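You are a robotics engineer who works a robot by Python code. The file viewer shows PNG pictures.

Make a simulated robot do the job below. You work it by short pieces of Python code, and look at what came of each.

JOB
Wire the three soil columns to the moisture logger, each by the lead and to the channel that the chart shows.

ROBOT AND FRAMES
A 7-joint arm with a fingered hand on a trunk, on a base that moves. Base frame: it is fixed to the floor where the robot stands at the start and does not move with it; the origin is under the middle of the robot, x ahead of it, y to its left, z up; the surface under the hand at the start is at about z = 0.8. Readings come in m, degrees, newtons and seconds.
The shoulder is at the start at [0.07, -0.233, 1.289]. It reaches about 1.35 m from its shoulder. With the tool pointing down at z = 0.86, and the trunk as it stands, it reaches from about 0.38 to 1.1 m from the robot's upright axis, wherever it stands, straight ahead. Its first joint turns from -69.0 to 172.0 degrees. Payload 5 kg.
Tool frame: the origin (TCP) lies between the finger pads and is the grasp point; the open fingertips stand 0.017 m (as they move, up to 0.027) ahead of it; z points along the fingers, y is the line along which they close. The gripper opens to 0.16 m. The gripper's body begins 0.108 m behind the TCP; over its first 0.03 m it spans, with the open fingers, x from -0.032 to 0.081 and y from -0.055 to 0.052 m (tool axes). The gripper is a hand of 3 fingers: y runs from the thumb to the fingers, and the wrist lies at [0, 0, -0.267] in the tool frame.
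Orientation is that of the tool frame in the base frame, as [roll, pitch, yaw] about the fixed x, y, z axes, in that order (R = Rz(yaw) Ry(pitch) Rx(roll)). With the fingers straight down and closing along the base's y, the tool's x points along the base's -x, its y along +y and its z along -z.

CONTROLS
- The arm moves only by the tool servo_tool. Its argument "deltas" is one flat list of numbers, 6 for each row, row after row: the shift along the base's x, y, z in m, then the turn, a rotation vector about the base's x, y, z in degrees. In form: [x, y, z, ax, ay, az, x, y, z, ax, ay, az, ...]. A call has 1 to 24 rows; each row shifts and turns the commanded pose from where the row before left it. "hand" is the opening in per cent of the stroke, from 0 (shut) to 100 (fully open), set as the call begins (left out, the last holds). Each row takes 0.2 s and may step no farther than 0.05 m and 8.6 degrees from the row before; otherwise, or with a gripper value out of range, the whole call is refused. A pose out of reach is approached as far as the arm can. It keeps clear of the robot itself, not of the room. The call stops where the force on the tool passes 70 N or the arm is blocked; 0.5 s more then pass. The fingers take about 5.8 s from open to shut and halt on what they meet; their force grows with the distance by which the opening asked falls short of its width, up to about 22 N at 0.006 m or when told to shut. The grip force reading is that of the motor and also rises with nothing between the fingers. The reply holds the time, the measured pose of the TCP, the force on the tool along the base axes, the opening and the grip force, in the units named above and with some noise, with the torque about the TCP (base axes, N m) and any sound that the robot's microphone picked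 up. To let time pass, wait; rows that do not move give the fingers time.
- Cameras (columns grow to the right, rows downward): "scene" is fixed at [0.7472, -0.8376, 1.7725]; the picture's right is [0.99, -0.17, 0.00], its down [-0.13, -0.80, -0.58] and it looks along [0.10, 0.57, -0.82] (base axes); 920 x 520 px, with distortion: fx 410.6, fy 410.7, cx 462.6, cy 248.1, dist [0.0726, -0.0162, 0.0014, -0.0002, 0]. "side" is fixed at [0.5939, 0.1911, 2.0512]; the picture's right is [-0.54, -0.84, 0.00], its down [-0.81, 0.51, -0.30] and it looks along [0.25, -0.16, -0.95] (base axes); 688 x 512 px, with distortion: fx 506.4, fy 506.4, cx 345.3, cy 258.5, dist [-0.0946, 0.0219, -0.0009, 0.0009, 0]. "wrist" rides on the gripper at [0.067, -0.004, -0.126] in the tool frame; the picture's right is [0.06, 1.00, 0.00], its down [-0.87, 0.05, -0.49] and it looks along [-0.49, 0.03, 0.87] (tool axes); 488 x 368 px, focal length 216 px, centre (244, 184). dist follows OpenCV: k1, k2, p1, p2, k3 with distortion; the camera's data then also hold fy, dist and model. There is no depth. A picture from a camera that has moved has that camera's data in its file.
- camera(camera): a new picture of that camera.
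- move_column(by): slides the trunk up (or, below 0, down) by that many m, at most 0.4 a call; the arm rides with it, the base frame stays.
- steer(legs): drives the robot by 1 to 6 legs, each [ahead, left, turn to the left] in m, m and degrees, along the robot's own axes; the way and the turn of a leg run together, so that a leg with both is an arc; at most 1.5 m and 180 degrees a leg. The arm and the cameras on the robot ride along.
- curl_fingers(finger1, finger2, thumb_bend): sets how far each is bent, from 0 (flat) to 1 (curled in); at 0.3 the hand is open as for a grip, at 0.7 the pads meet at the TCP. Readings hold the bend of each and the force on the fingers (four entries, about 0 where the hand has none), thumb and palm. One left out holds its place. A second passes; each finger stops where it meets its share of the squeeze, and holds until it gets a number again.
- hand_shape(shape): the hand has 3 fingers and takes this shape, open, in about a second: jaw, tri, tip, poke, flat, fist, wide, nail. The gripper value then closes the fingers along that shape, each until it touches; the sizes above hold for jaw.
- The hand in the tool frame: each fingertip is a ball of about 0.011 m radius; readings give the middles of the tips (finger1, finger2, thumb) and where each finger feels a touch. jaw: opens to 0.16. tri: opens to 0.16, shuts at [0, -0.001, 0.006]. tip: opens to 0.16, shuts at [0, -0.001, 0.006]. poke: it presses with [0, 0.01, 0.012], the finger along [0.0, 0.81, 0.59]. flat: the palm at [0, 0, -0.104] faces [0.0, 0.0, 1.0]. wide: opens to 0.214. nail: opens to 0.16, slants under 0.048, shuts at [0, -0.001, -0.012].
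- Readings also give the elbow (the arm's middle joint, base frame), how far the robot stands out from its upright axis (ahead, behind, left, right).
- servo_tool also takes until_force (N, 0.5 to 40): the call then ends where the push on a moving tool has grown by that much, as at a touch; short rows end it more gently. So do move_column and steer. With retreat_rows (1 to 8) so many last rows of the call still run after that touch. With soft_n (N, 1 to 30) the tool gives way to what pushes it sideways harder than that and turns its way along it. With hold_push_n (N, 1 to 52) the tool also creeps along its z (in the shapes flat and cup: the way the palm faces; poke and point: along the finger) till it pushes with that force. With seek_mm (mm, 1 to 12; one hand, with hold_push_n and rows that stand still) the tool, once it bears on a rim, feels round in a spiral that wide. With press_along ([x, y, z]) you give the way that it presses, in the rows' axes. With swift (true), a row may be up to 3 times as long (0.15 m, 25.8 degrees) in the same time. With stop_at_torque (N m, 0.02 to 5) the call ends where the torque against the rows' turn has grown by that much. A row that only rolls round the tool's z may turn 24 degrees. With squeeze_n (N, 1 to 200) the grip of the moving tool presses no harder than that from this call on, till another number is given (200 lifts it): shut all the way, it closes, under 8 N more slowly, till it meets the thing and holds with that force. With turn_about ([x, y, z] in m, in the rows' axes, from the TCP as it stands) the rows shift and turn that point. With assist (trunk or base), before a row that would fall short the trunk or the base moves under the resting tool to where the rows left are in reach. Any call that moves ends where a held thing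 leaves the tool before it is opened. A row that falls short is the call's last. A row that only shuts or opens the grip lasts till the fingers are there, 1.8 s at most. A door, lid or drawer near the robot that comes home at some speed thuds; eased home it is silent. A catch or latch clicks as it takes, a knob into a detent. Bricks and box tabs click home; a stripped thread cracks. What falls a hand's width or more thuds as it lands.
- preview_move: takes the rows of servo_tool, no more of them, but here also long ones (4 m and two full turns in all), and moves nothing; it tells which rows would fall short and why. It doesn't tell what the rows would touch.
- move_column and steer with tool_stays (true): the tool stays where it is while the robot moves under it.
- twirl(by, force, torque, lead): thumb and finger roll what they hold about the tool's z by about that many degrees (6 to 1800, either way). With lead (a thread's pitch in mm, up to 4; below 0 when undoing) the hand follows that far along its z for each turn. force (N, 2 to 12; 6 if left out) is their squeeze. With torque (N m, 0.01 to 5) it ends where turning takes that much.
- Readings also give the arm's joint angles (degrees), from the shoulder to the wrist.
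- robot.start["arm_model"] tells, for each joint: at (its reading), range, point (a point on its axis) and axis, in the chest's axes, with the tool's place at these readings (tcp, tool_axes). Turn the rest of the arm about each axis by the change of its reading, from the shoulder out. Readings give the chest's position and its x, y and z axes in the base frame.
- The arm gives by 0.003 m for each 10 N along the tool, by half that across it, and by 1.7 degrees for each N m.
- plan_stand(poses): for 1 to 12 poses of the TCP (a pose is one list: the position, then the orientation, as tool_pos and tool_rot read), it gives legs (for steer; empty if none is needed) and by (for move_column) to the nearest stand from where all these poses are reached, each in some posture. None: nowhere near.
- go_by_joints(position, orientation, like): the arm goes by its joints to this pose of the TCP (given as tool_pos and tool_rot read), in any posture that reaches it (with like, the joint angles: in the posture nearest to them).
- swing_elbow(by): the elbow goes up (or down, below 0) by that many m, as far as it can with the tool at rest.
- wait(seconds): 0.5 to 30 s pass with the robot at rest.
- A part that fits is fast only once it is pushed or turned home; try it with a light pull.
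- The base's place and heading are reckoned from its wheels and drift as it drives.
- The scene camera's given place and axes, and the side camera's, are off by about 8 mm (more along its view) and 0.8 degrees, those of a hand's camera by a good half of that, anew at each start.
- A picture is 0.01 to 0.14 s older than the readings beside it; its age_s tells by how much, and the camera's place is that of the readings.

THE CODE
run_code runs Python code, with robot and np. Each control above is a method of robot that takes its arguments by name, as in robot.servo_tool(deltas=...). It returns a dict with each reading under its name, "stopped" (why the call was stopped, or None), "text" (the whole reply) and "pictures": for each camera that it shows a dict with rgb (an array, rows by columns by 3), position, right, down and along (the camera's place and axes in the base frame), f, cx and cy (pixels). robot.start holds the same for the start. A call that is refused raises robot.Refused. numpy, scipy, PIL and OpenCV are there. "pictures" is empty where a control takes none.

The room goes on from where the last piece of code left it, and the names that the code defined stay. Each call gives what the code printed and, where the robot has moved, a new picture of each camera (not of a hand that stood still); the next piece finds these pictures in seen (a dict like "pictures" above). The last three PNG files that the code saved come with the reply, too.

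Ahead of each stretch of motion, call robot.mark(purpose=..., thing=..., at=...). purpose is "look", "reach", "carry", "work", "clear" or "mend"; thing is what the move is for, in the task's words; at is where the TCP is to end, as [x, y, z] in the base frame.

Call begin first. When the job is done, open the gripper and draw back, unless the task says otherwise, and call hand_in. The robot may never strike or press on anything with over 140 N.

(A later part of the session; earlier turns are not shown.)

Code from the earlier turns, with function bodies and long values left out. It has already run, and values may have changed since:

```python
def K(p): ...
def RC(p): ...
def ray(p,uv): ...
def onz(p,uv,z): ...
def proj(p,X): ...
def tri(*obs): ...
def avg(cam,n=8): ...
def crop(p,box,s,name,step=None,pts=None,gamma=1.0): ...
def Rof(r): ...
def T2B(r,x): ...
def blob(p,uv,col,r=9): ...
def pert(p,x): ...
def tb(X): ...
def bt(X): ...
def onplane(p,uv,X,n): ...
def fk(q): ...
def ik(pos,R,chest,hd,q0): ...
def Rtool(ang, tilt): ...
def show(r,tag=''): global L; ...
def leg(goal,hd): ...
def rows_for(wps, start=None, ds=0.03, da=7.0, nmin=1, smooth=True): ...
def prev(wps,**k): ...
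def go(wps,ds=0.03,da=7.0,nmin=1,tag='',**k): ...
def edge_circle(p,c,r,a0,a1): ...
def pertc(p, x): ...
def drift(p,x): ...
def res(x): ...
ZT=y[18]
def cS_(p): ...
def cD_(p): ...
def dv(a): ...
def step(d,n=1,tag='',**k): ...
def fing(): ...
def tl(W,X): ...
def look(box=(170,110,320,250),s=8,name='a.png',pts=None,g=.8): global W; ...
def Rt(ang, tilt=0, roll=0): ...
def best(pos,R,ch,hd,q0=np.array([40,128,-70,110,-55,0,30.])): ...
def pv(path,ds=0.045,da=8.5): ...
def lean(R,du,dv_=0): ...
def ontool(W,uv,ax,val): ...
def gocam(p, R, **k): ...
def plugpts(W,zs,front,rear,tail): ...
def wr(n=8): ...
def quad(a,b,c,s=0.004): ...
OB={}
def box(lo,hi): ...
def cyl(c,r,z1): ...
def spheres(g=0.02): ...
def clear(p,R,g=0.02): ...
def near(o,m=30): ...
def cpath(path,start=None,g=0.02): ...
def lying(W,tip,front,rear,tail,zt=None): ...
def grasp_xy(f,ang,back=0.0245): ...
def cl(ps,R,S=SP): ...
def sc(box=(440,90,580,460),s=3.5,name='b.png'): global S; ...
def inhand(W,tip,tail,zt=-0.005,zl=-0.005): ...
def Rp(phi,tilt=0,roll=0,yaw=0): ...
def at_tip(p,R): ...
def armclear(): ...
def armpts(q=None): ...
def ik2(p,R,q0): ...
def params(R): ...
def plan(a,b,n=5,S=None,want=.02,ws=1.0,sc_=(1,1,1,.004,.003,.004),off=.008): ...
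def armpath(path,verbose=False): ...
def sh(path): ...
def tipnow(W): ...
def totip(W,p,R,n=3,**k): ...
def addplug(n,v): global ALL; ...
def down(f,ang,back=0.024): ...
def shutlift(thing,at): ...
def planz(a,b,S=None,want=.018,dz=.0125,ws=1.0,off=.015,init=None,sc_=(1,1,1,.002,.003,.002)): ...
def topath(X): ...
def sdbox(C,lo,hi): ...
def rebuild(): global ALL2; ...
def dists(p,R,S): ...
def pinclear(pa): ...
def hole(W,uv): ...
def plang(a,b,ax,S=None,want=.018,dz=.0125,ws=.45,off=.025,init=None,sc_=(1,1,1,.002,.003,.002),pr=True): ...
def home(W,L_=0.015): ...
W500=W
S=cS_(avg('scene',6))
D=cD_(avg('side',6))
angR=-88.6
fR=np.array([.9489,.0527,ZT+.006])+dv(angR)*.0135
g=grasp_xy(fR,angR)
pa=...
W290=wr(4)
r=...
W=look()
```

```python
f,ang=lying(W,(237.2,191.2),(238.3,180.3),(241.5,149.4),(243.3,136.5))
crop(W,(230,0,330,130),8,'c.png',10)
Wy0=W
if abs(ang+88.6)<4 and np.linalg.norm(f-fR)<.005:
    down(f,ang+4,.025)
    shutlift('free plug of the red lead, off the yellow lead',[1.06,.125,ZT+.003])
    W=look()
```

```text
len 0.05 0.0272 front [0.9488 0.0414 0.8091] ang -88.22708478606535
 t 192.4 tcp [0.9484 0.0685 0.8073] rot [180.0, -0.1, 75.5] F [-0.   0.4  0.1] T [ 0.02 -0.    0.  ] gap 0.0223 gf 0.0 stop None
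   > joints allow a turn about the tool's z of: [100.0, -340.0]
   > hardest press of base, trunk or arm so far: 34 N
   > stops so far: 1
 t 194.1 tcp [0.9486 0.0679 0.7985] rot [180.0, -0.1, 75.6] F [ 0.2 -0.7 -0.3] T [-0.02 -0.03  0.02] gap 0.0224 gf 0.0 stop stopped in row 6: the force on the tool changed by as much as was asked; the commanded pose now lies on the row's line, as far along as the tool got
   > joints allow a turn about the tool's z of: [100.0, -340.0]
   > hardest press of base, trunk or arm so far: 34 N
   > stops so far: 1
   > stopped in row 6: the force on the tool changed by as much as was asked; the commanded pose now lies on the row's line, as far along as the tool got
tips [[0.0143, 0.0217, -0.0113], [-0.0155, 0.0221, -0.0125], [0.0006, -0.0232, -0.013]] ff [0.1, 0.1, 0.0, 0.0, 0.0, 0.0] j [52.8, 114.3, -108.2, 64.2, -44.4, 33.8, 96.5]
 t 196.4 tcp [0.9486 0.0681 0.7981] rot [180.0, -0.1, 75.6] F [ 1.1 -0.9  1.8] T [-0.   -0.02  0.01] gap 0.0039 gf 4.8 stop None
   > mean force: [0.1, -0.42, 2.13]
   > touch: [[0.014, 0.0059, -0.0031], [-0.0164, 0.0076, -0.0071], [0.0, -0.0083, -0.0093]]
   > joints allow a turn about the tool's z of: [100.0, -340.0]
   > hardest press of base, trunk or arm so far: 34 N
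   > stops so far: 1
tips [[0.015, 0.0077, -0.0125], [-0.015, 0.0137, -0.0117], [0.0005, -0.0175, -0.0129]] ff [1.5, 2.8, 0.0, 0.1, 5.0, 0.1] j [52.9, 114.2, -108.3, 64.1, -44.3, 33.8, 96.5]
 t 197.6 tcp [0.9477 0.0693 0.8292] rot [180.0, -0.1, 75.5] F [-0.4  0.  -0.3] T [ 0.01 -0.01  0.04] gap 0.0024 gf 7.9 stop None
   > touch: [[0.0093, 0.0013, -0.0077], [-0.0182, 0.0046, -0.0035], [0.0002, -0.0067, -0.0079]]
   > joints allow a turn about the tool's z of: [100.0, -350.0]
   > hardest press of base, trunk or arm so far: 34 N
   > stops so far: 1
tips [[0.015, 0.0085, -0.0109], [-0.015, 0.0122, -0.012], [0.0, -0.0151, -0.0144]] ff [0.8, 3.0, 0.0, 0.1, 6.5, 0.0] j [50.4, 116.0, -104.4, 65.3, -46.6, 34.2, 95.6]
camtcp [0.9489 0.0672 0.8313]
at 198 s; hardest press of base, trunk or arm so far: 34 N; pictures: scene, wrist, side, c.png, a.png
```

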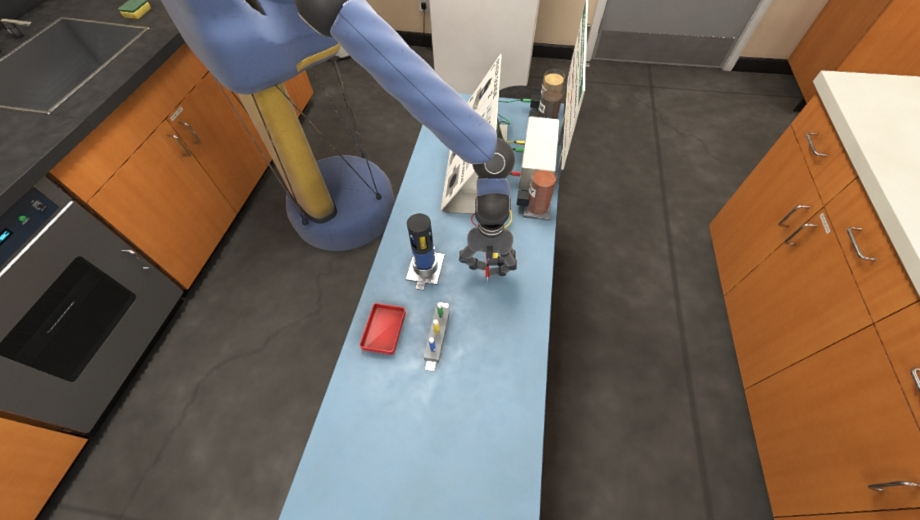

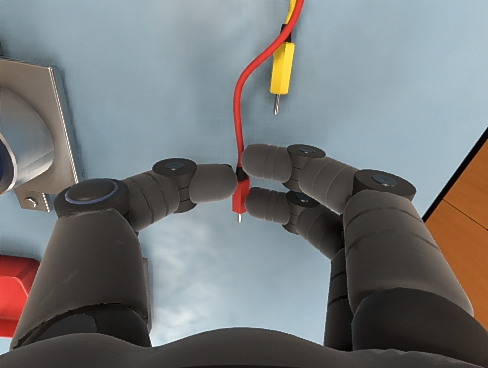

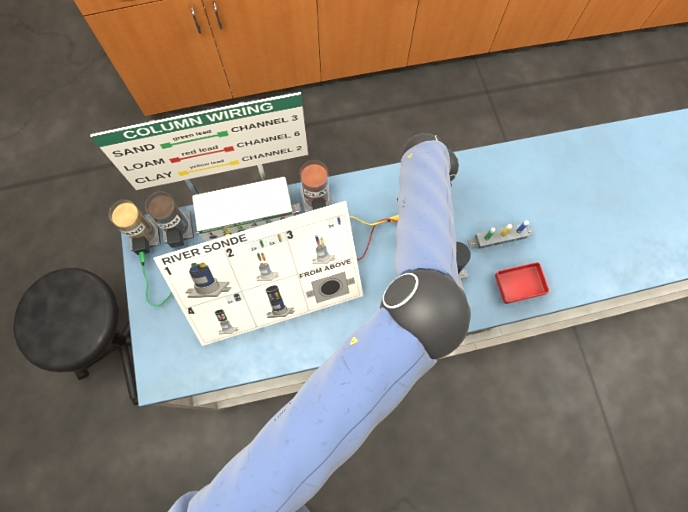

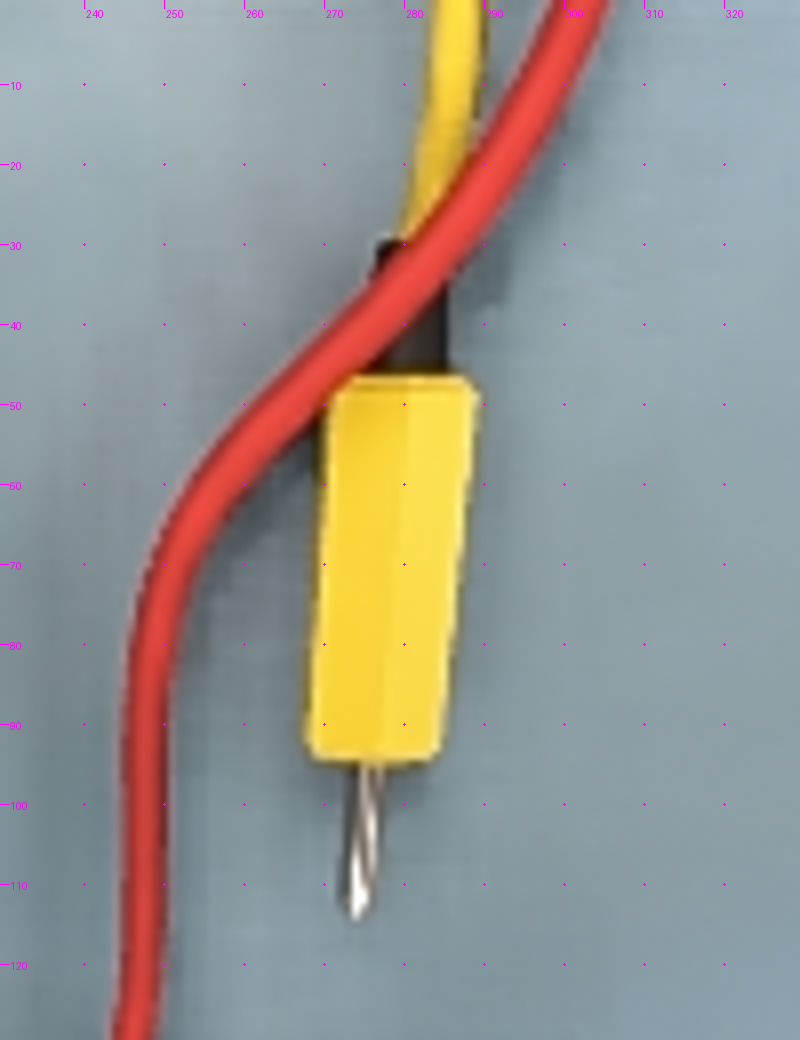

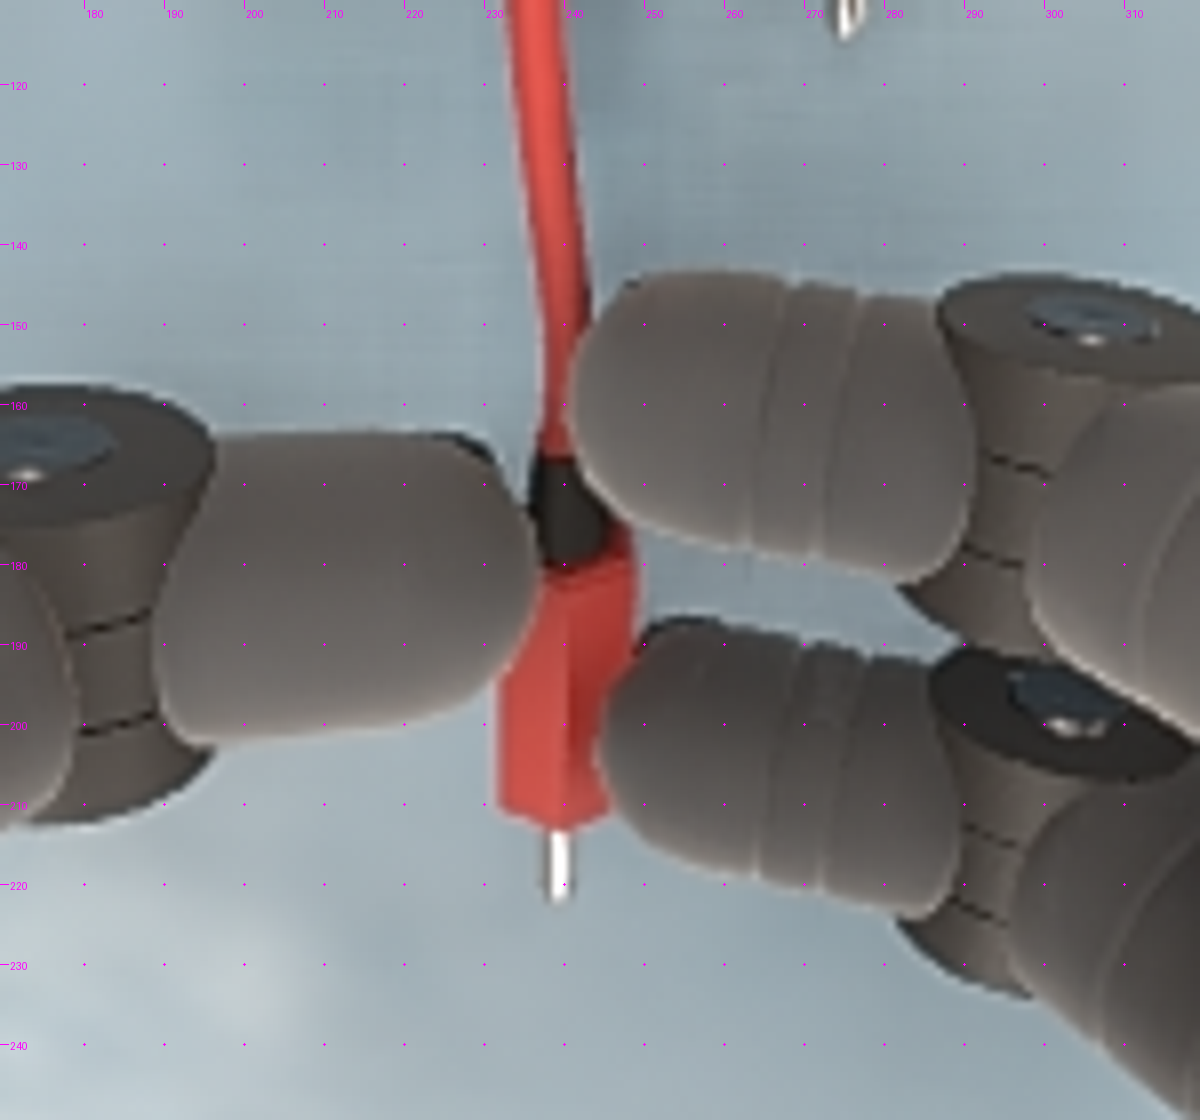

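```python
pa=[((.962,.073,.86),Rt(-79)),((1.0,.078,.865),Rt(-66)),((1.04,.095,.845),Rt(-50)),((1.062,.12,.815),Rt(-37))]
cpath(pa,g=.002)
if pv(pa):
    go(pa,ds=.018,da=6)
W=look()
S=sc(box=(450,180,570,300),s=8)
```

```text
table (13, 'thumb', [1.062, 0.12, 0.815])
every row is in reach
 t 201.0 tcp [1.0629 0.1193 0.8164] rot [-179.9, 0.2, 122.6] F [ 0.9 -0.2 -0.6] T [ 0.01 -0.02  0.  ] gap 0.0024 gf 7.8 stop None
   > touch: [[0.0099, 0.001, -0.0083], [-0.0194, 0.0052, -0.0039], [0.0, -0.0068, -0.0082]]
   > joints allow a turn about the tool's z of: [140.0, -310.0]
   > hardest press of base, trunk or arm so far: 34 N
   > stops so far: 1
camtcp [1.0632 0.117  0.8197]
Traceback (most recent call last):
  File "code87", line 6, in <module>
    S=sc(box=(450,180,570,300),s=8)
  File "code40", line 6, in sc
    S=cS_(avg('scene',5)); crop(S,box,s,name,20); return S
  File "code13", line 25, in cS_
    def cS_(p): return drift(pert(p,y[:6]),y[19:25])
                             ~~~~^^^^^^^^^
  File "code5", line 18, in pert
    q=dict(p); R=Rot.from_rotvec(x[3:]).as_matrix()@RC(p); q['position']=p['position']+x[:3]; q['right'],q['down'],q['along']=R.T; return q
                 ~~~~~~~~~~~~~~~^^^^^^^
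ValueError: Expected `rot_vec` to have shape (3,) or (N, 3), got (0,)
at 201 s; hardest press of base, trunk or arm so far: 34 N; pictures: scene, wrist, side, a.png
```

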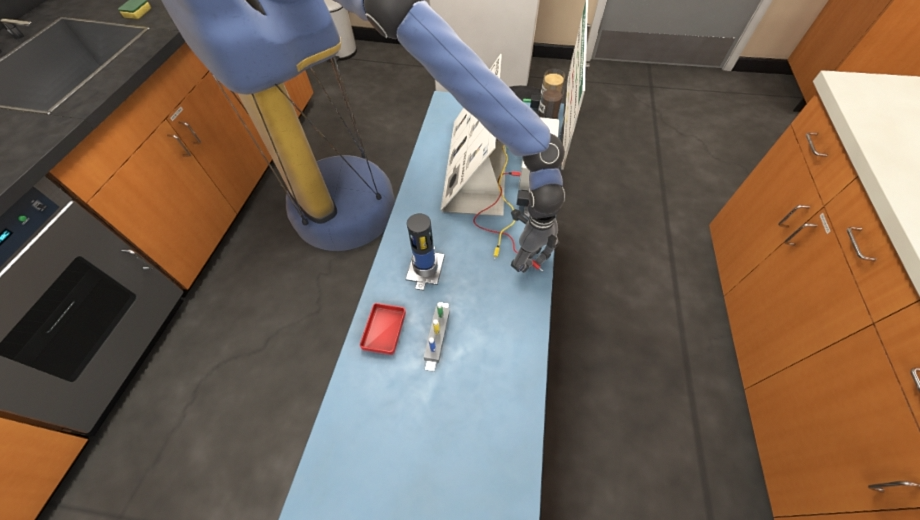

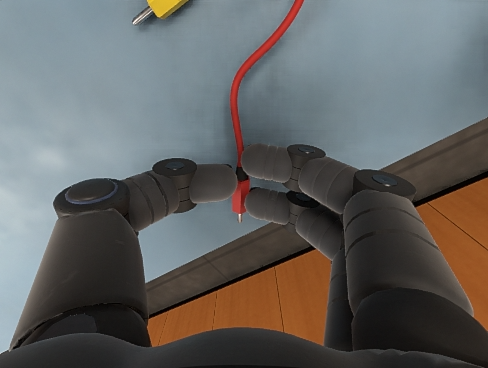

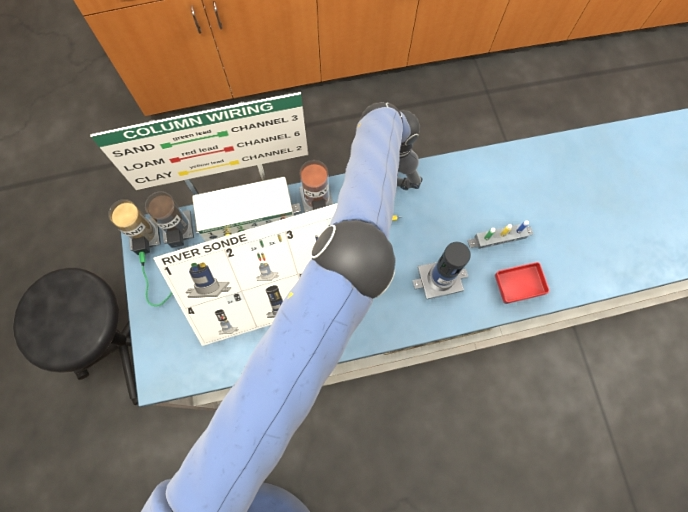

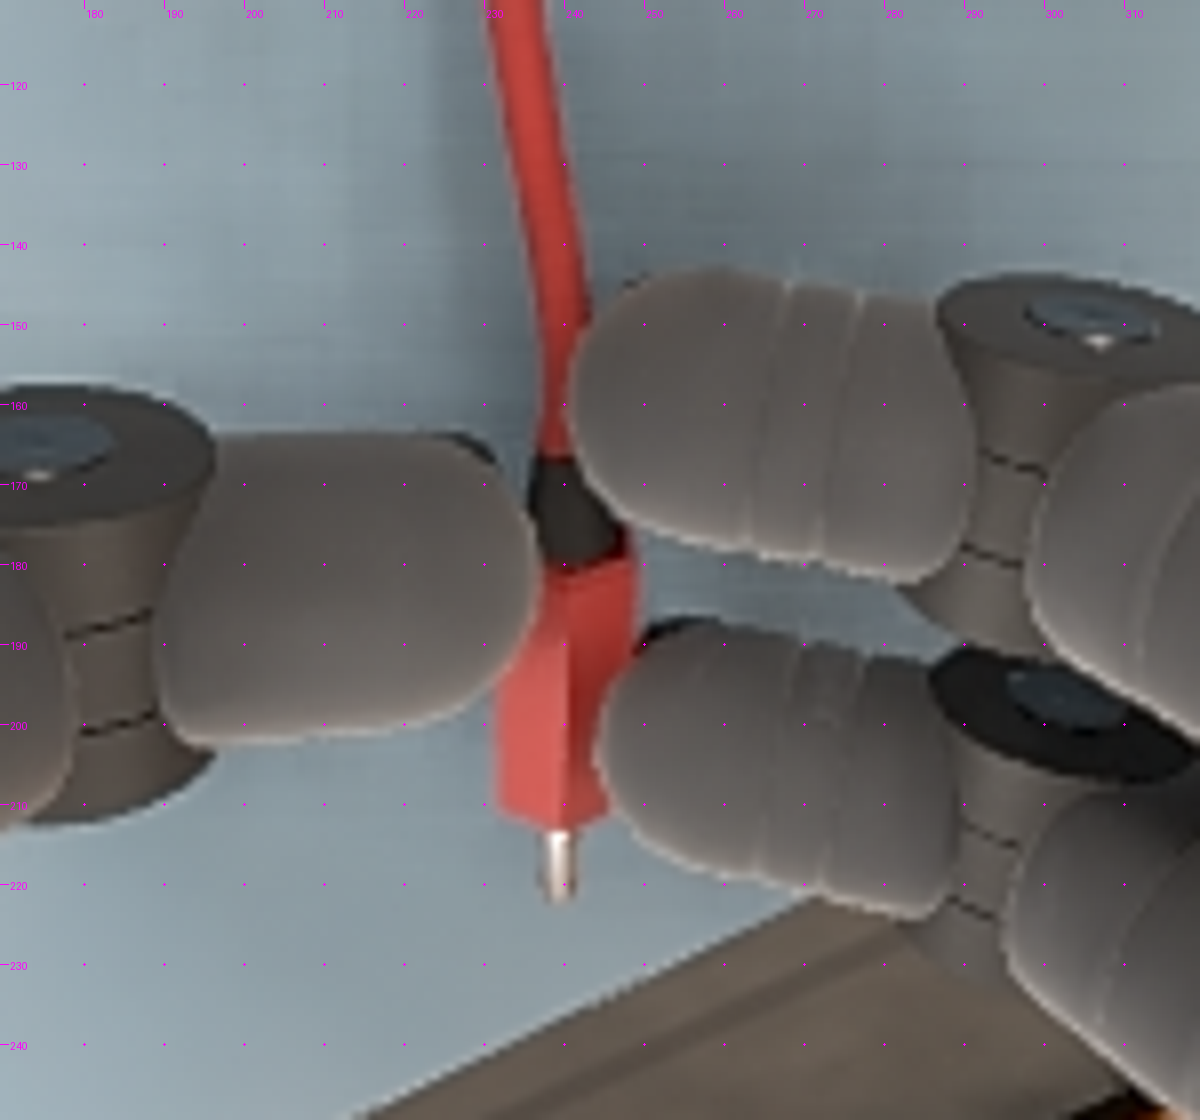

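```python
S_CAL=dict(S); D_CAL=dict(D)
def cS_(p): q=dict(S_CAL); q['rgb']=p['rgb']; return q
def cD_(p): q=dict(D_CAL); q['rgb']=p['rgb']; return q
S=sc(box=(450,180,570,300),s=8)
for uv in [(300,0),(280,35),(250,62),(235,85),(234,110)]: print(tb(onz(W,uv,ZT+.004)))
print(tb(onz(W,(133,23),ZT+.006)))
print('edge',tb(onz(W,(270,222),ZT)),tb(onz(W,(150,277),ZT)))
```

```text
[1.0006 0.1926 0.8071]
[1.0081 0.1769 0.8071]
[1.01   0.1563 0.8071]
[1.0153 0.1422 0.8071]
[1.027  0.1335 0.8071]
[0.961  0.114  0.8091]
edge [1.1224 0.106  0.8031] [ 1.1184 -0.0358  0.8031]
at 201 s; hardest press of base, trunk or arm so far: 34 N; pictures: b.png
```

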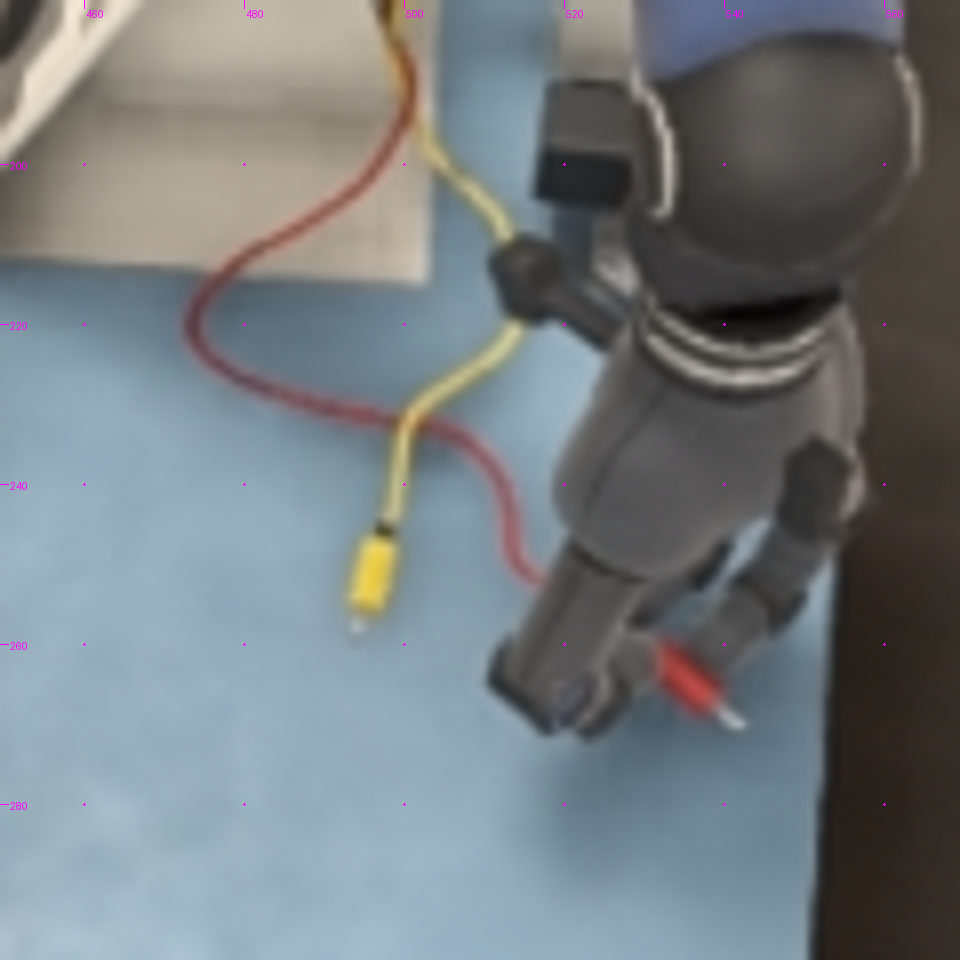

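```python
robot.mark(purpose='carry',thing='free plug of the red lead, off the yellow lead',at=bt([1.071,.136,ZT+.002]).tolist())
go([((1.071,.136,.806),Rt(-33))],ds=.008,da=4)
step([0,0,-0.010],5,until_force=2.5); fing()
robot.mark(purpose='clear',thing='free plug of the red lead',at=bt([1.071,.136,.835]).tolist())
show(robot.servo_tool(deltas=[0]*6,hand=14)); fing()
step([0,0,0.034],3)
W=look()
S=sc(box=(450,180,570,300),s=8)
```

```text
t 202.2 tcp [1.0714 0.1345 0.8065] rot [180.0, -0.2, 127.0] F [ 0.2  0.2 -0.6] T [ 0.02  0.04 -0.06] gap 0.0024 gf 8.4 stop None
   > touch: [[0.01, 0.0011, -0.0075], [-0.0187, 0.005, -0.0047], [-0.0004, -0.0073, -0.0078]]
   > joints allow a turn about the tool's z of: [140.0, -300.0]
   > hardest press of base, trunk or arm so far: 34 N
   > stops so far: 1
 t 203.6 tcp [1.0702 0.1361 0.8018] rot [179.9, -0.1, 127.0] F [-0.3  0.2  2.5] T [-0.02 -0.03  0.04] gap 0.002 gf 5.2 stop stopped in row 5: the force on the tool changed by as much as was asked; the commanded pose now lies on the row's line, as far along as the tool got
   > touch: [[0.0092, 0.0005, -0.0071], [-0.015, 0.0037, -0.008], [-0.0002, -0.007, -0.0078]]
   > joints allow a turn about the tool's z of: [140.0, -300.0]
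   > hardest press of base, trunk or arm so far: 34 N
   > stops so far: 1
   > stopped in row 5: the force on the tool changed by as much as was asked; the commanded pose now lies on the row's line, as far along as the tool got
tips [[0.015, 0.0085, -0.0109], [-0.015, 0.0122, -0.012], [0.0, -0.0151, -0.013]] ff [0.4, 2.9, 0.0, 0.0, 5.3, 0.1] j [25.5, 103.7, -87.7, 53.4, -39.3, 42.9, 54.3]
 t 204.6 tcp [1.0699 0.1358 0.8015] rot [179.9, -0.2, 127.0] F [0.1 0.1 0.1] T [-0.02  0.02 -0.01] gap 0.0218 gf 0.1 stop None
   > mean force: [0.26, 0.03, 0.58]
   > joints allow a turn about the tool's z of: [140.0, -300.0]
   > hardest press of base, trunk or arm so far: 34 N
   > stops so far: 1
tips [[0.0148, 0.0221, -0.0118], [-0.0152, 0.0217, -0.0127], [-0.0005, -0.0233, -0.0132]] ff [0.0, 0.1, 0.0, 0.1, 0.0, 0.0] j [25.4, 103.7, -87.7, 53.3, -39.3, 43.1, 54.3]
 t 205.7 tcp [1.0712 0.1352 0.835 ] rot [179.9, -0.2, 127.0] F [-0.6 -0.2 -0.1] T [-0.    0.01 -0.01] gap 0.022 gf 0.1 stop None
   > joints allow a turn about the tool's z of: [150.0, -310.0]
   > hardest press of base, trunk or arm so far: 34 N
   > stops so far: 1
camtcp [1.0718 0.1325 0.8374]
at 206 s; hardest press of base, trunk or arm so far: 34 N; pictures: scene, wrist, side, a.png, b.png
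```

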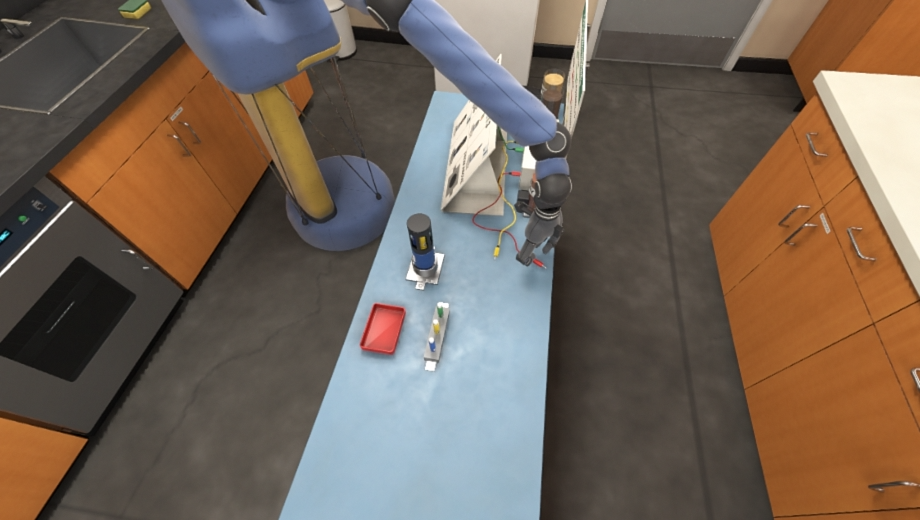

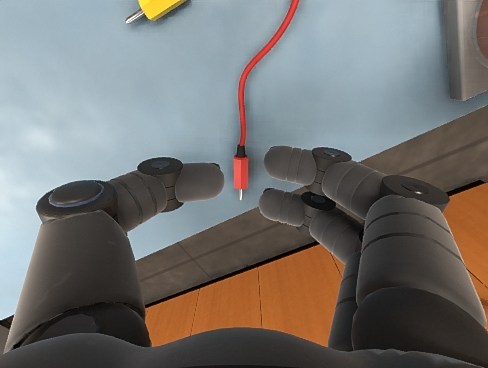

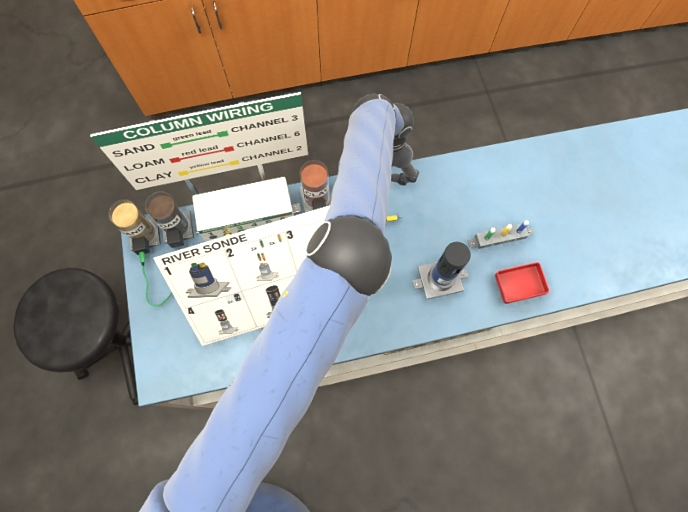

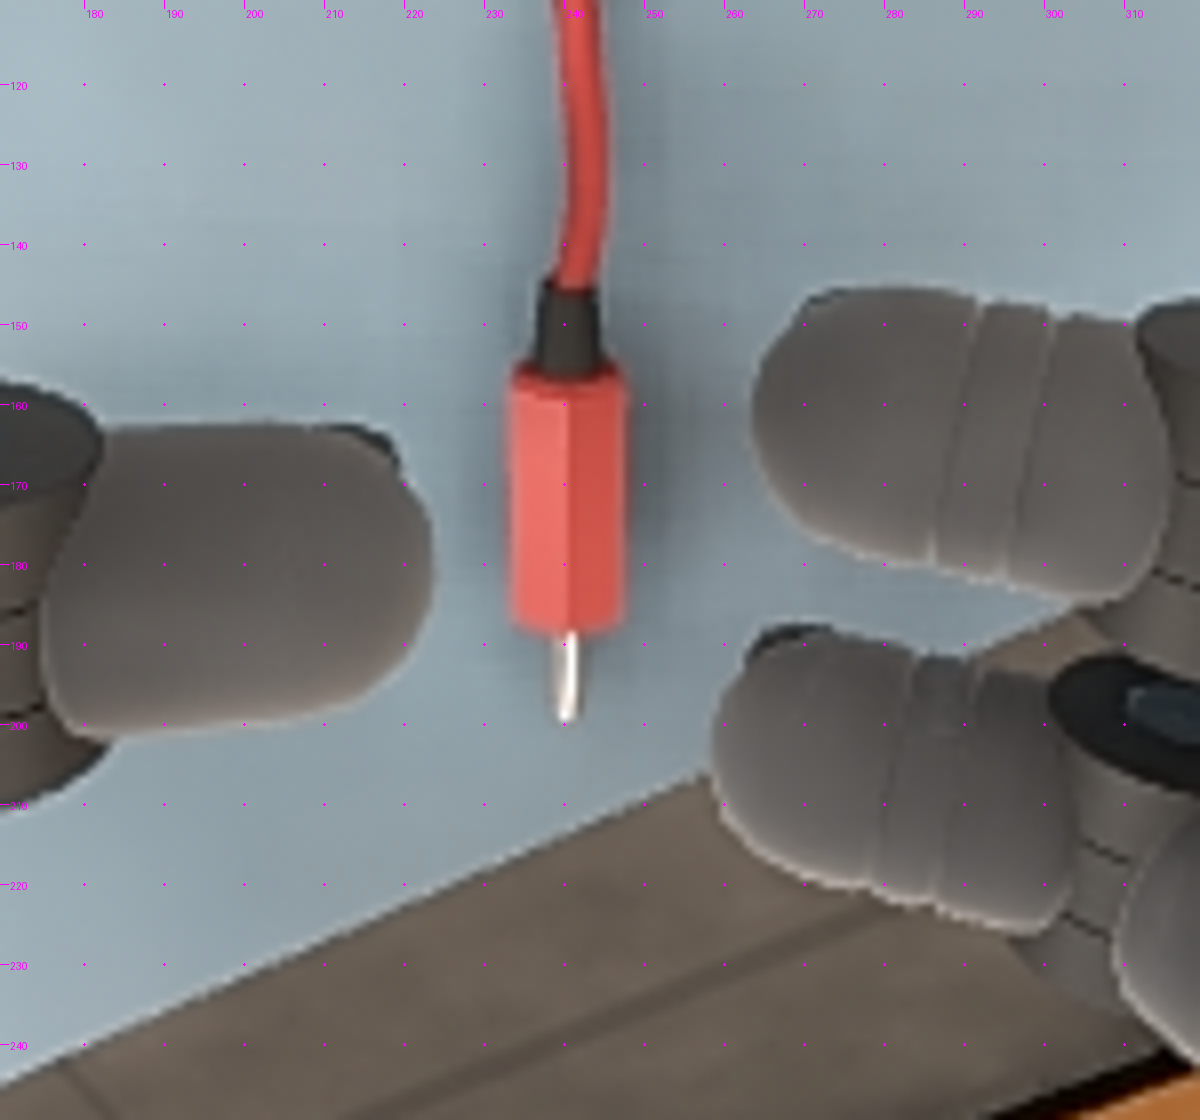

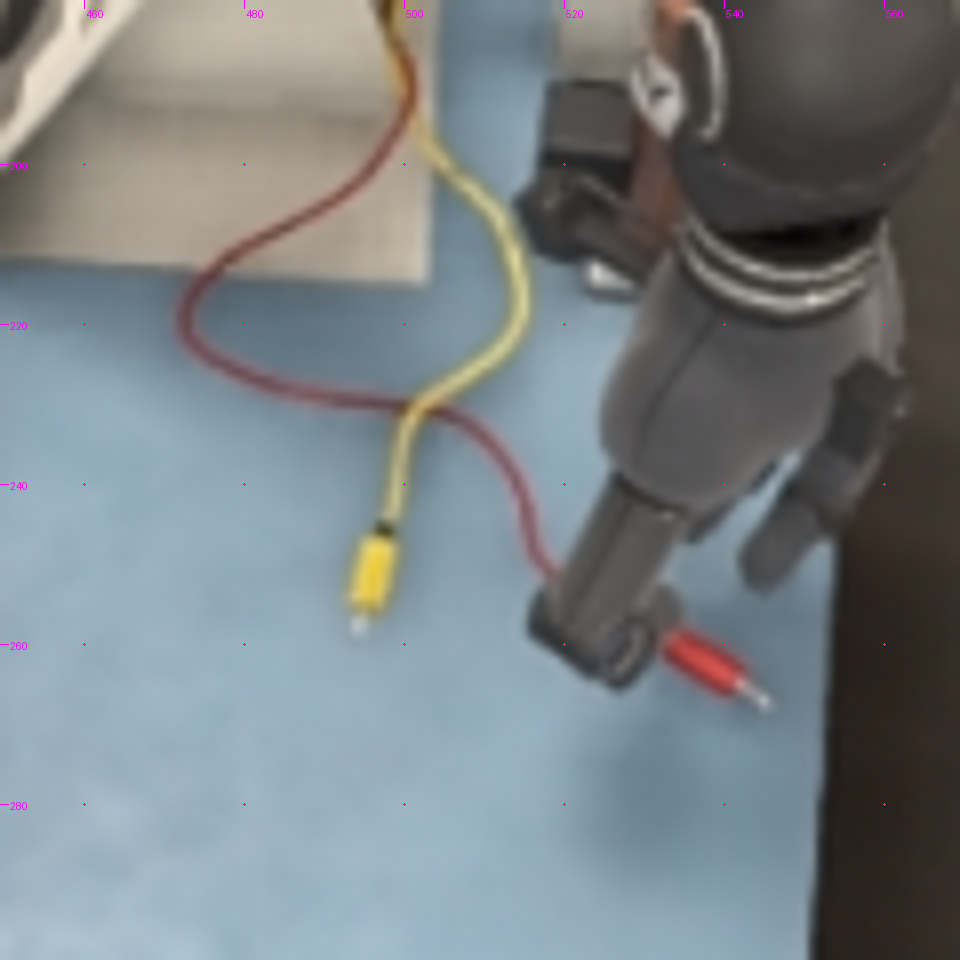

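```python
fRed,angRed=lying(W,(240.2,199.8),(240.6,188.3),(240.6,157.6),(240.5,144.7))
t_,l_=[tb(onz(S,uv,ZT+.006)) for uv in((493.9,259),(497.8,244.5))]; m_=tb(onz(S,blob(S,(496,251.2),'y'),ZT+.006))
angY=np.degrees(np.arctan2(*(t_-l_)[1::-1])); fY=m_+dv(angY)*.0125; g=grasp_xy(fY,angY); print(angY,fY,g, tb(onz(W,(125,22),ZT+.006)))
pa=[((g[0],g[1],.838),Rt(angY+5))]
cpath(pa); armpath(pa)
if pv(pa) and abs(angY+95)<10:
    robot.mark(purpose='reach',thing='free plug of the yellow lead',at=bt([g[0],g[1],ZT+.002]).tolist())
    go(pa,ds=.02,da=7)
    W=look()
```

```text
len 0.0506 0.0271 front [1.0918 0.1184 0.8091] ang -29.554724875320506
-94.91628227177117 [0.9624 0.1284 0.8091] [0.9665 0.1526 0.8091] [0.9616 0.1126 0.8091]
   table (33, 'thumb', [1.071, 0.135, 0.835])
forearm axis to (chart,sign): [141 149] end q [ 48. 116. -96.  73. -50.  29. 107.]
every row is in reach
 t 208.1 tcp [0.965  0.1529 0.837 ] rot [179.8, 0.1, 69.9] F [-0.1 -1.   0.9] T [0.   0.   0.04] gap 0.022 gf 0.1 stop None
   > joints allow a turn about the tool's z of: [80.0, -350.0]
   > hardest press of base, trunk or arm so far: 34 N
   > stops so far: 1
camtcp [0.9643 0.1501 0.8411]
at 208 s; hardest press of base, trunk or arm so far: 34 N; pictures: scene, wrist, side, a.png
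```

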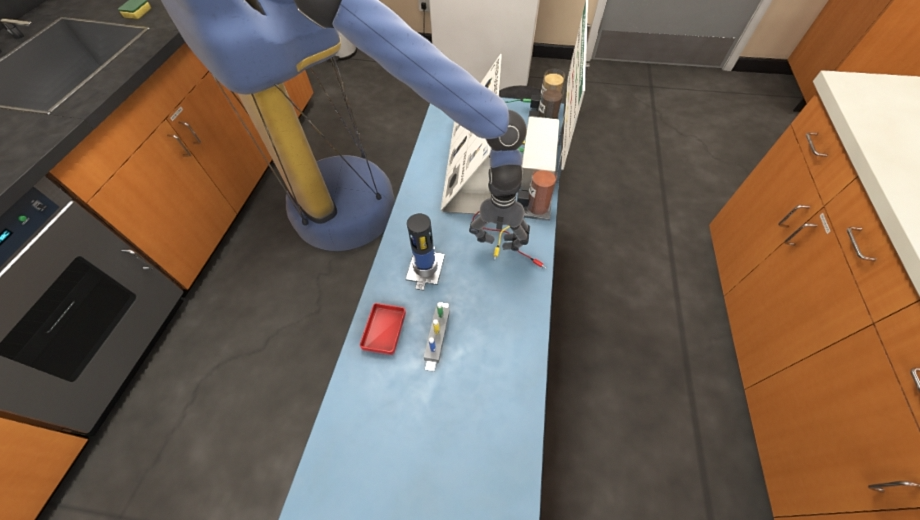

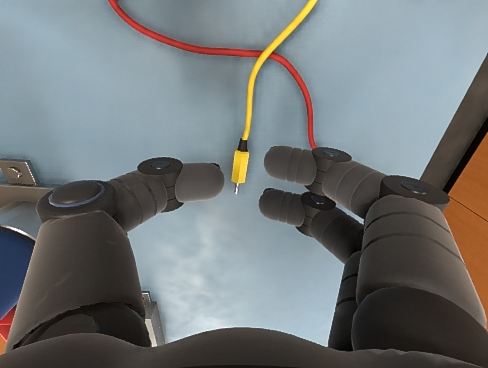

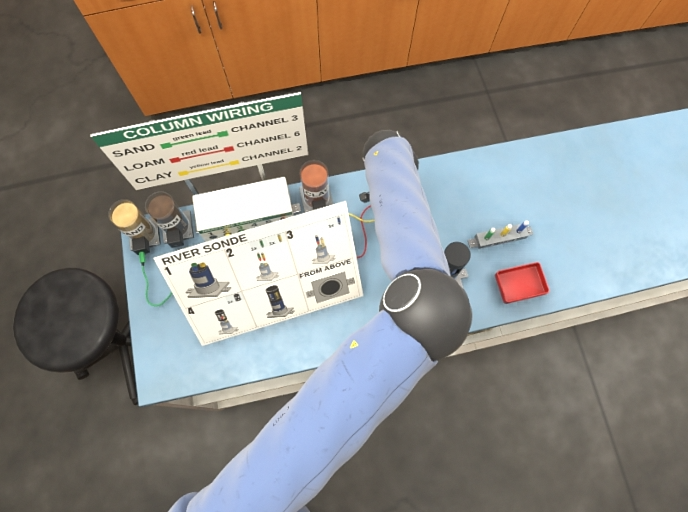

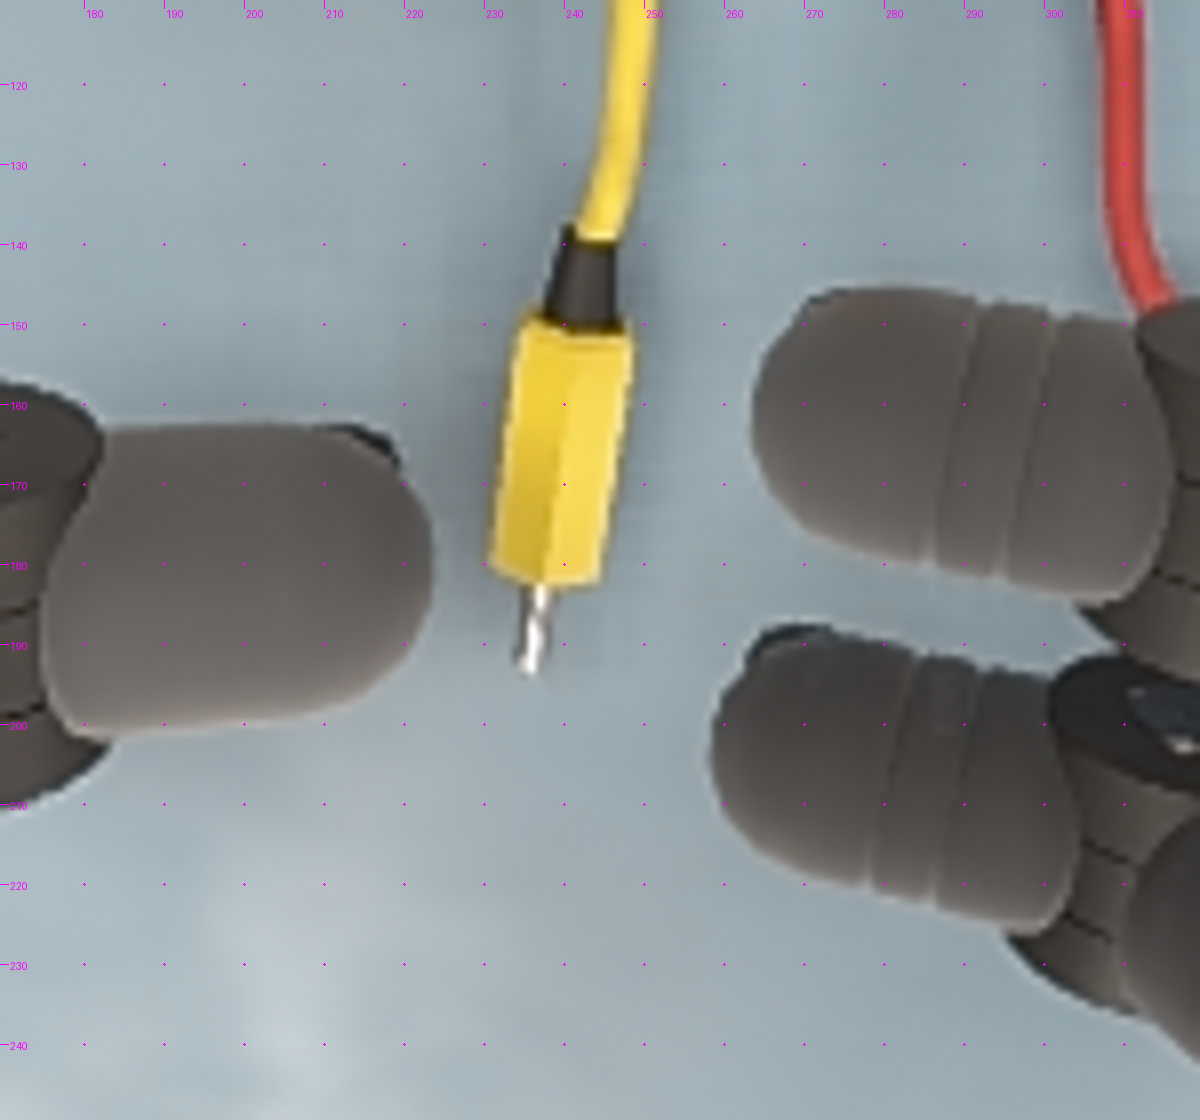

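```python
f,ang=lying(W,(235.4,193.8),(237.2,182.5),(241.3,151.2),(243.3,138.5))
crop(W290,(240,95,300,135),16,'b.png',5,gamma=.6); crop(W500,(75,100,135,140),16,'c.png',5,gamma=.6)
print(hole(W290,(270,116.5)),hole(W500,(103.5,116)),tb(tri((W290,(270,116.5)),(W500,(103.5,116)))[0]) if isinstance(tri((W290,(270,116.5)),(W500,(103.5,116))),tuple) else tb(tri((W290,(270,116.5)),(W500,(103.5,116)))))
print(list(OB))
for ph in (-3,7):
  tipT=np.array([-.041*np.cos(np.radians(ph)),-.001-.041*np.sin(np.radians(ph)),-.005])
  for roll in (-10,-20,-25,-30,-35,-40):
    o=[]
    for ut,tl in((.992,6),(.997,2),(1.014,.5)):
        p_,R_=at_tip((ut,.323,.844),Rp(ph,tl,roll)); o.append({k:v for k,v in clear(p_,R_,.002).items() if v[0]<16})
    print(ph,roll,*o,sep='\n    ')
```

```text
len 0.0511 0.0277 front [0.9607 0.129  0.8091] ang -93.94510834190375
[0.9993 0.3236 0.8386] [0.9993 0.3248 0.8463] [0.9991 0.3231 0.8434]
['sign', 'g1', 'g2', 'chart', 'logger', 'sand', 'loam', 'clay', 'sonde', 'base', 'p6', 'psand', 'p2', 'p3']
-3
    -10
    {'sign': (-9, 'cam'), 'g1': (-1, 'finger')}
    {'sign': (-10, 'cam'), 'g1': (2, 'finger')}
    {'sign': (3, 'cam'), 'logger': (11, 'finger'), 'clay': (1, 'finger')}
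-3
    -20
    {'sign': (-9, 'cam'), 'g1': (2, 'finger')}
    {'sign': (-9, 'cam'), 'g1': (4, 'finger')}
    {'sign': (4, 'cam'), 'clay': (0, 'finger')}
-3
    -25
    {'sign': (-7, 'cam'), 'g1': (4, 'finger')}
    {'sign': (-7, 'cam'), 'g1': (6, 'finger')}
    {'sign': (5, 'cam'), 'clay': (0, 'finger')}
-3
    -30
    {'sign': (2, 'cam'), 'g1': (6, 'finger')}
    {'sign': (2, 'cam'), 'g1': (8, 'finger'), 'base': (15, 'thumb')}
    {'sign': (12, 'cam'), 'clay': (0, 'finger'), 'base': (15, 'thumb')}
-3
    -35
    {'sign': (13, 'cam'), 'g1': (8, 'finger'), 'base': (15, 'thumb')}
    {'sign': (13, 'cam'), 'g1': (10, 'finger'), 'base': (12, 'thumb')}
    {'clay': (0, 'finger'), 'base': (11, 'thumb'), 'table': (15, 'thumb')}
-3
    -40
    {'g1': (11, 'finger'), 'base': (12, 'thumb')}
    {'g1': (12, 'finger'), 'base': (8, 'thumb'), 'table': (13, 'thumb')}
    {'clay': (0, 'finger'), 'base': (8, 'thumb'), 'table': (12, 'thumb')}
7
    -10
    {'sign': (-9, 'cam'), 'g1': (-5, 'finger')}
    {'sign': (-10, 'cam'), 'g1': (-3, 'finger')}
    {'sign': (3, 'cam'), 'g1': (11, 'finger'), 'logger': (15, 'finger'), 'clay': (3, 'finger')}
7
    -20
    {'sign': (-7, 'cam'), 'g1': (-1, 'finger')}
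    {'sign': (-7, 'cam'), 'g1': (0, 'finger')}
    {'sign': (6, 'cam'), 'g1': (14, 'finger'), 'clay': (3, 'finger')}
7
    -25
    {'sign': (3, 'cam'), 'g1': (1, 'finger')}
    {'sign': (2, 'cam'), 'g1': (2, 'finger')}
    {'sign': (12, 'cam'), 'g1': (15, 'finger'), 'clay': (3, 'finger')}
7
    -30
    {'sign': (13, 'cam'), 'g1': (3, 'finger')}
    {'sign': (13, 'cam'), 'g1': (4, 'finger'), 'base': (15, 'thumb')}
    {'clay': (3, 'finger')}
7
    -35
    {'g1': (6, 'finger'), 'base': (14, 'thumb')}
    {'g1': (7, 'finger'), 'base': (12, 'thumb')}
    {'clay': (3, 'finger'), 'base': (14, 'thumb'), 'table': (15, 'thumb')}
7
    -40
    {'g1': (9, 'finger'), 'base': (11, 'thumb')}
    {'g1': (9, 'finger'), 'base': (8, 'thumb'), 'table': (13, 'thumb')}
    {'clay': (3, 'finger'), 'base': (11, 'thumb'), 'table': (12, 'thumb')}
at 208 s; hardest press of base, trunk or arm so far: 34 N; pictures: b.png, c.png
```

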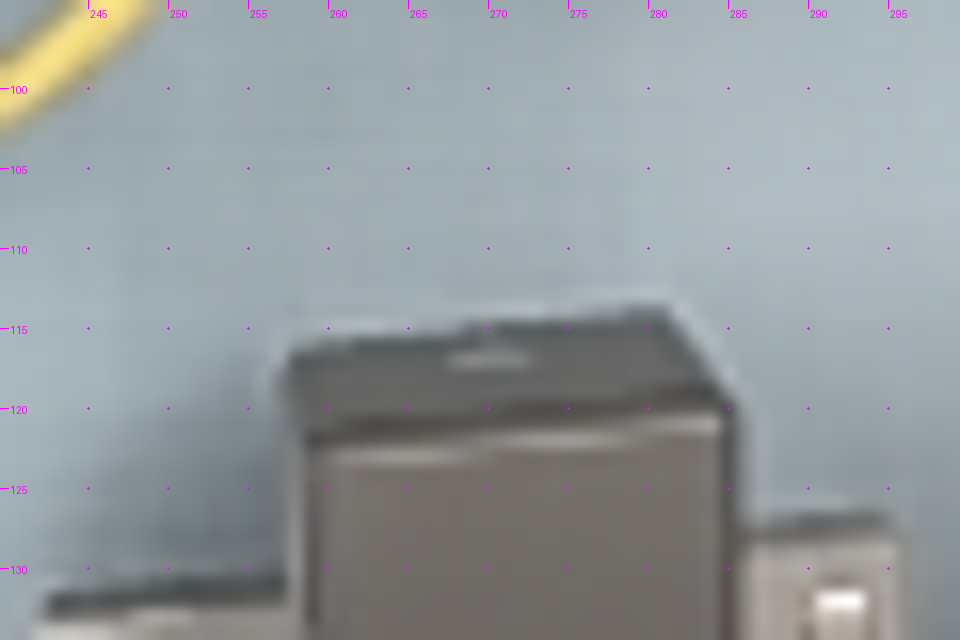

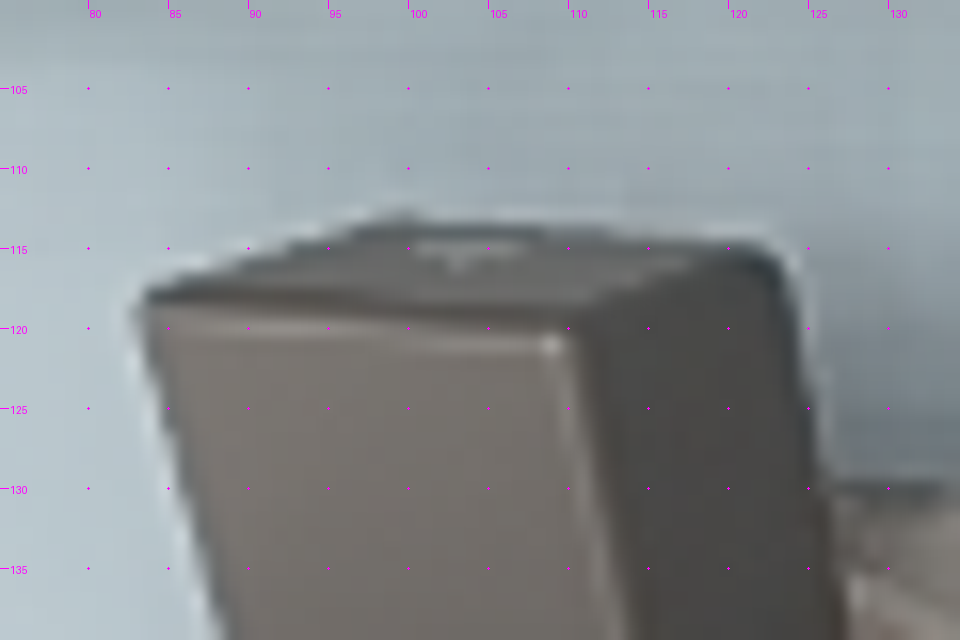

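```python
down(f,ang+4,.0247)
shutlift('free plug of the yellow lead, to the clay column',[.955,.323,.84])
W=look()
```

```text
t 209.1 tcp [0.9645 0.1564 0.8054] rot [179.9, 0.0, 70.0] F [-0.  -0.2 -0.6] T [ 0.04  0.03 -0.01] gap 0.022 gf 0.0 stop None
   > joints allow a turn about the tool's z of: [80.0, -350.0]
   > hardest press of base, trunk or arm so far: 34 N
   > stops so far: 1
 t 210.8 tcp [0.9639 0.1552 0.7991] rot [179.9, 0.1, 70.0] F [ 0.4 -0.   0.8] T [ 0.02 -0.02  0.  ] gap 0.0225 gf 0.1 stop stopped in row 6: the force on the tool changed by as much as was asked; the commanded pose now lies on the row's line, as far along as the tool got
   > touch: [-, [-0.0128, 0.0169, -0.0007], -]
   > joints allow a turn about the tool's z of: [80.0, -350.0]
   > hardest press of base, trunk or arm so far: 34 N
   > stops so far: 1
   > stopped in row 6: the force on the tool changed by as much as was asked; the commanded pose now lies on the row's line, as far along as the tool got
tips [[0.0148, 0.0221, -0.0118], [-0.0152, 0.0217, -0.0127], [-0.0005, -0.0233, -0.0132]] ff [0.1, 0.6, 0.0, 0.0, 0.0, 0.0] j [50.7, 115.2, -100.4, 73.9, -47.4, 26.5, 107.8]
 t 213.7 tcp [0.9645 0.1555 0.7981] rot [179.9, 0.1, 70.0] F [-0.6 -0.4  4.5] T [-0.06 -0.01 -0.01] gap 0.0036 gf 4.7 stop None
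   > mean force: [-0.13, 0.06, 2.36]
   > touch: [[0.0137, 0.0041, -0.0033], [-0.0164, 0.0049, -0.007], [0.0012, -0.0095, -0.0089]]
   > joints allow a turn about the tool's z of: [80.0, -350.0]
   > hardest press of base, trunk or arm so far: 34 N
   > stops so far: 1
tips [[0.0154, 0.0074, -0.0122], [-0.0146, 0.0128, -0.0117], [0.0002, -0.0171, -0.0132]] ff [1.6, 3.3, 0.1, 0.1, 6.8, 0.0] j [50.7, 115.1, -100.4, 73.8, -47.4, 26.5, 107.8]
 t 215.0 tcp [0.9635 0.1573 0.8291] rot [-179.9, -0.3, 70.0] F [-0.  -0.2 -0.3] T [-0.02 -0.02  0.  ] gap 0.0014 gf 8.2 stop None
   > touch: [[0.0087, 0.0005, -0.007], [-0.0178, 0.0035, -0.0054], [0.0009, -0.0075, -0.0081]]
   > joints allow a turn about the tool's z of: [80.0, -350.0]
   > hardest press of base, trunk or arm so far: 34 N
   > stops so far: 1
tips [[0.015, 0.0087, -0.0108], [-0.0152, 0.0125, -0.0109], [0.0002, -0.0157, -0.0131]] ff [1.0, 2.9, 0.0, 0.0, 6.3, 0.1] j [49.0, 116.8, -96.8, 74.5, -49.9, 27.6, 106.8]
camtcp [0.9644 0.1551 0.8325]
at 215 s; hardest press of base, trunk or arm so far: 34 N; pictures: scene, wrist, side, a.png
```

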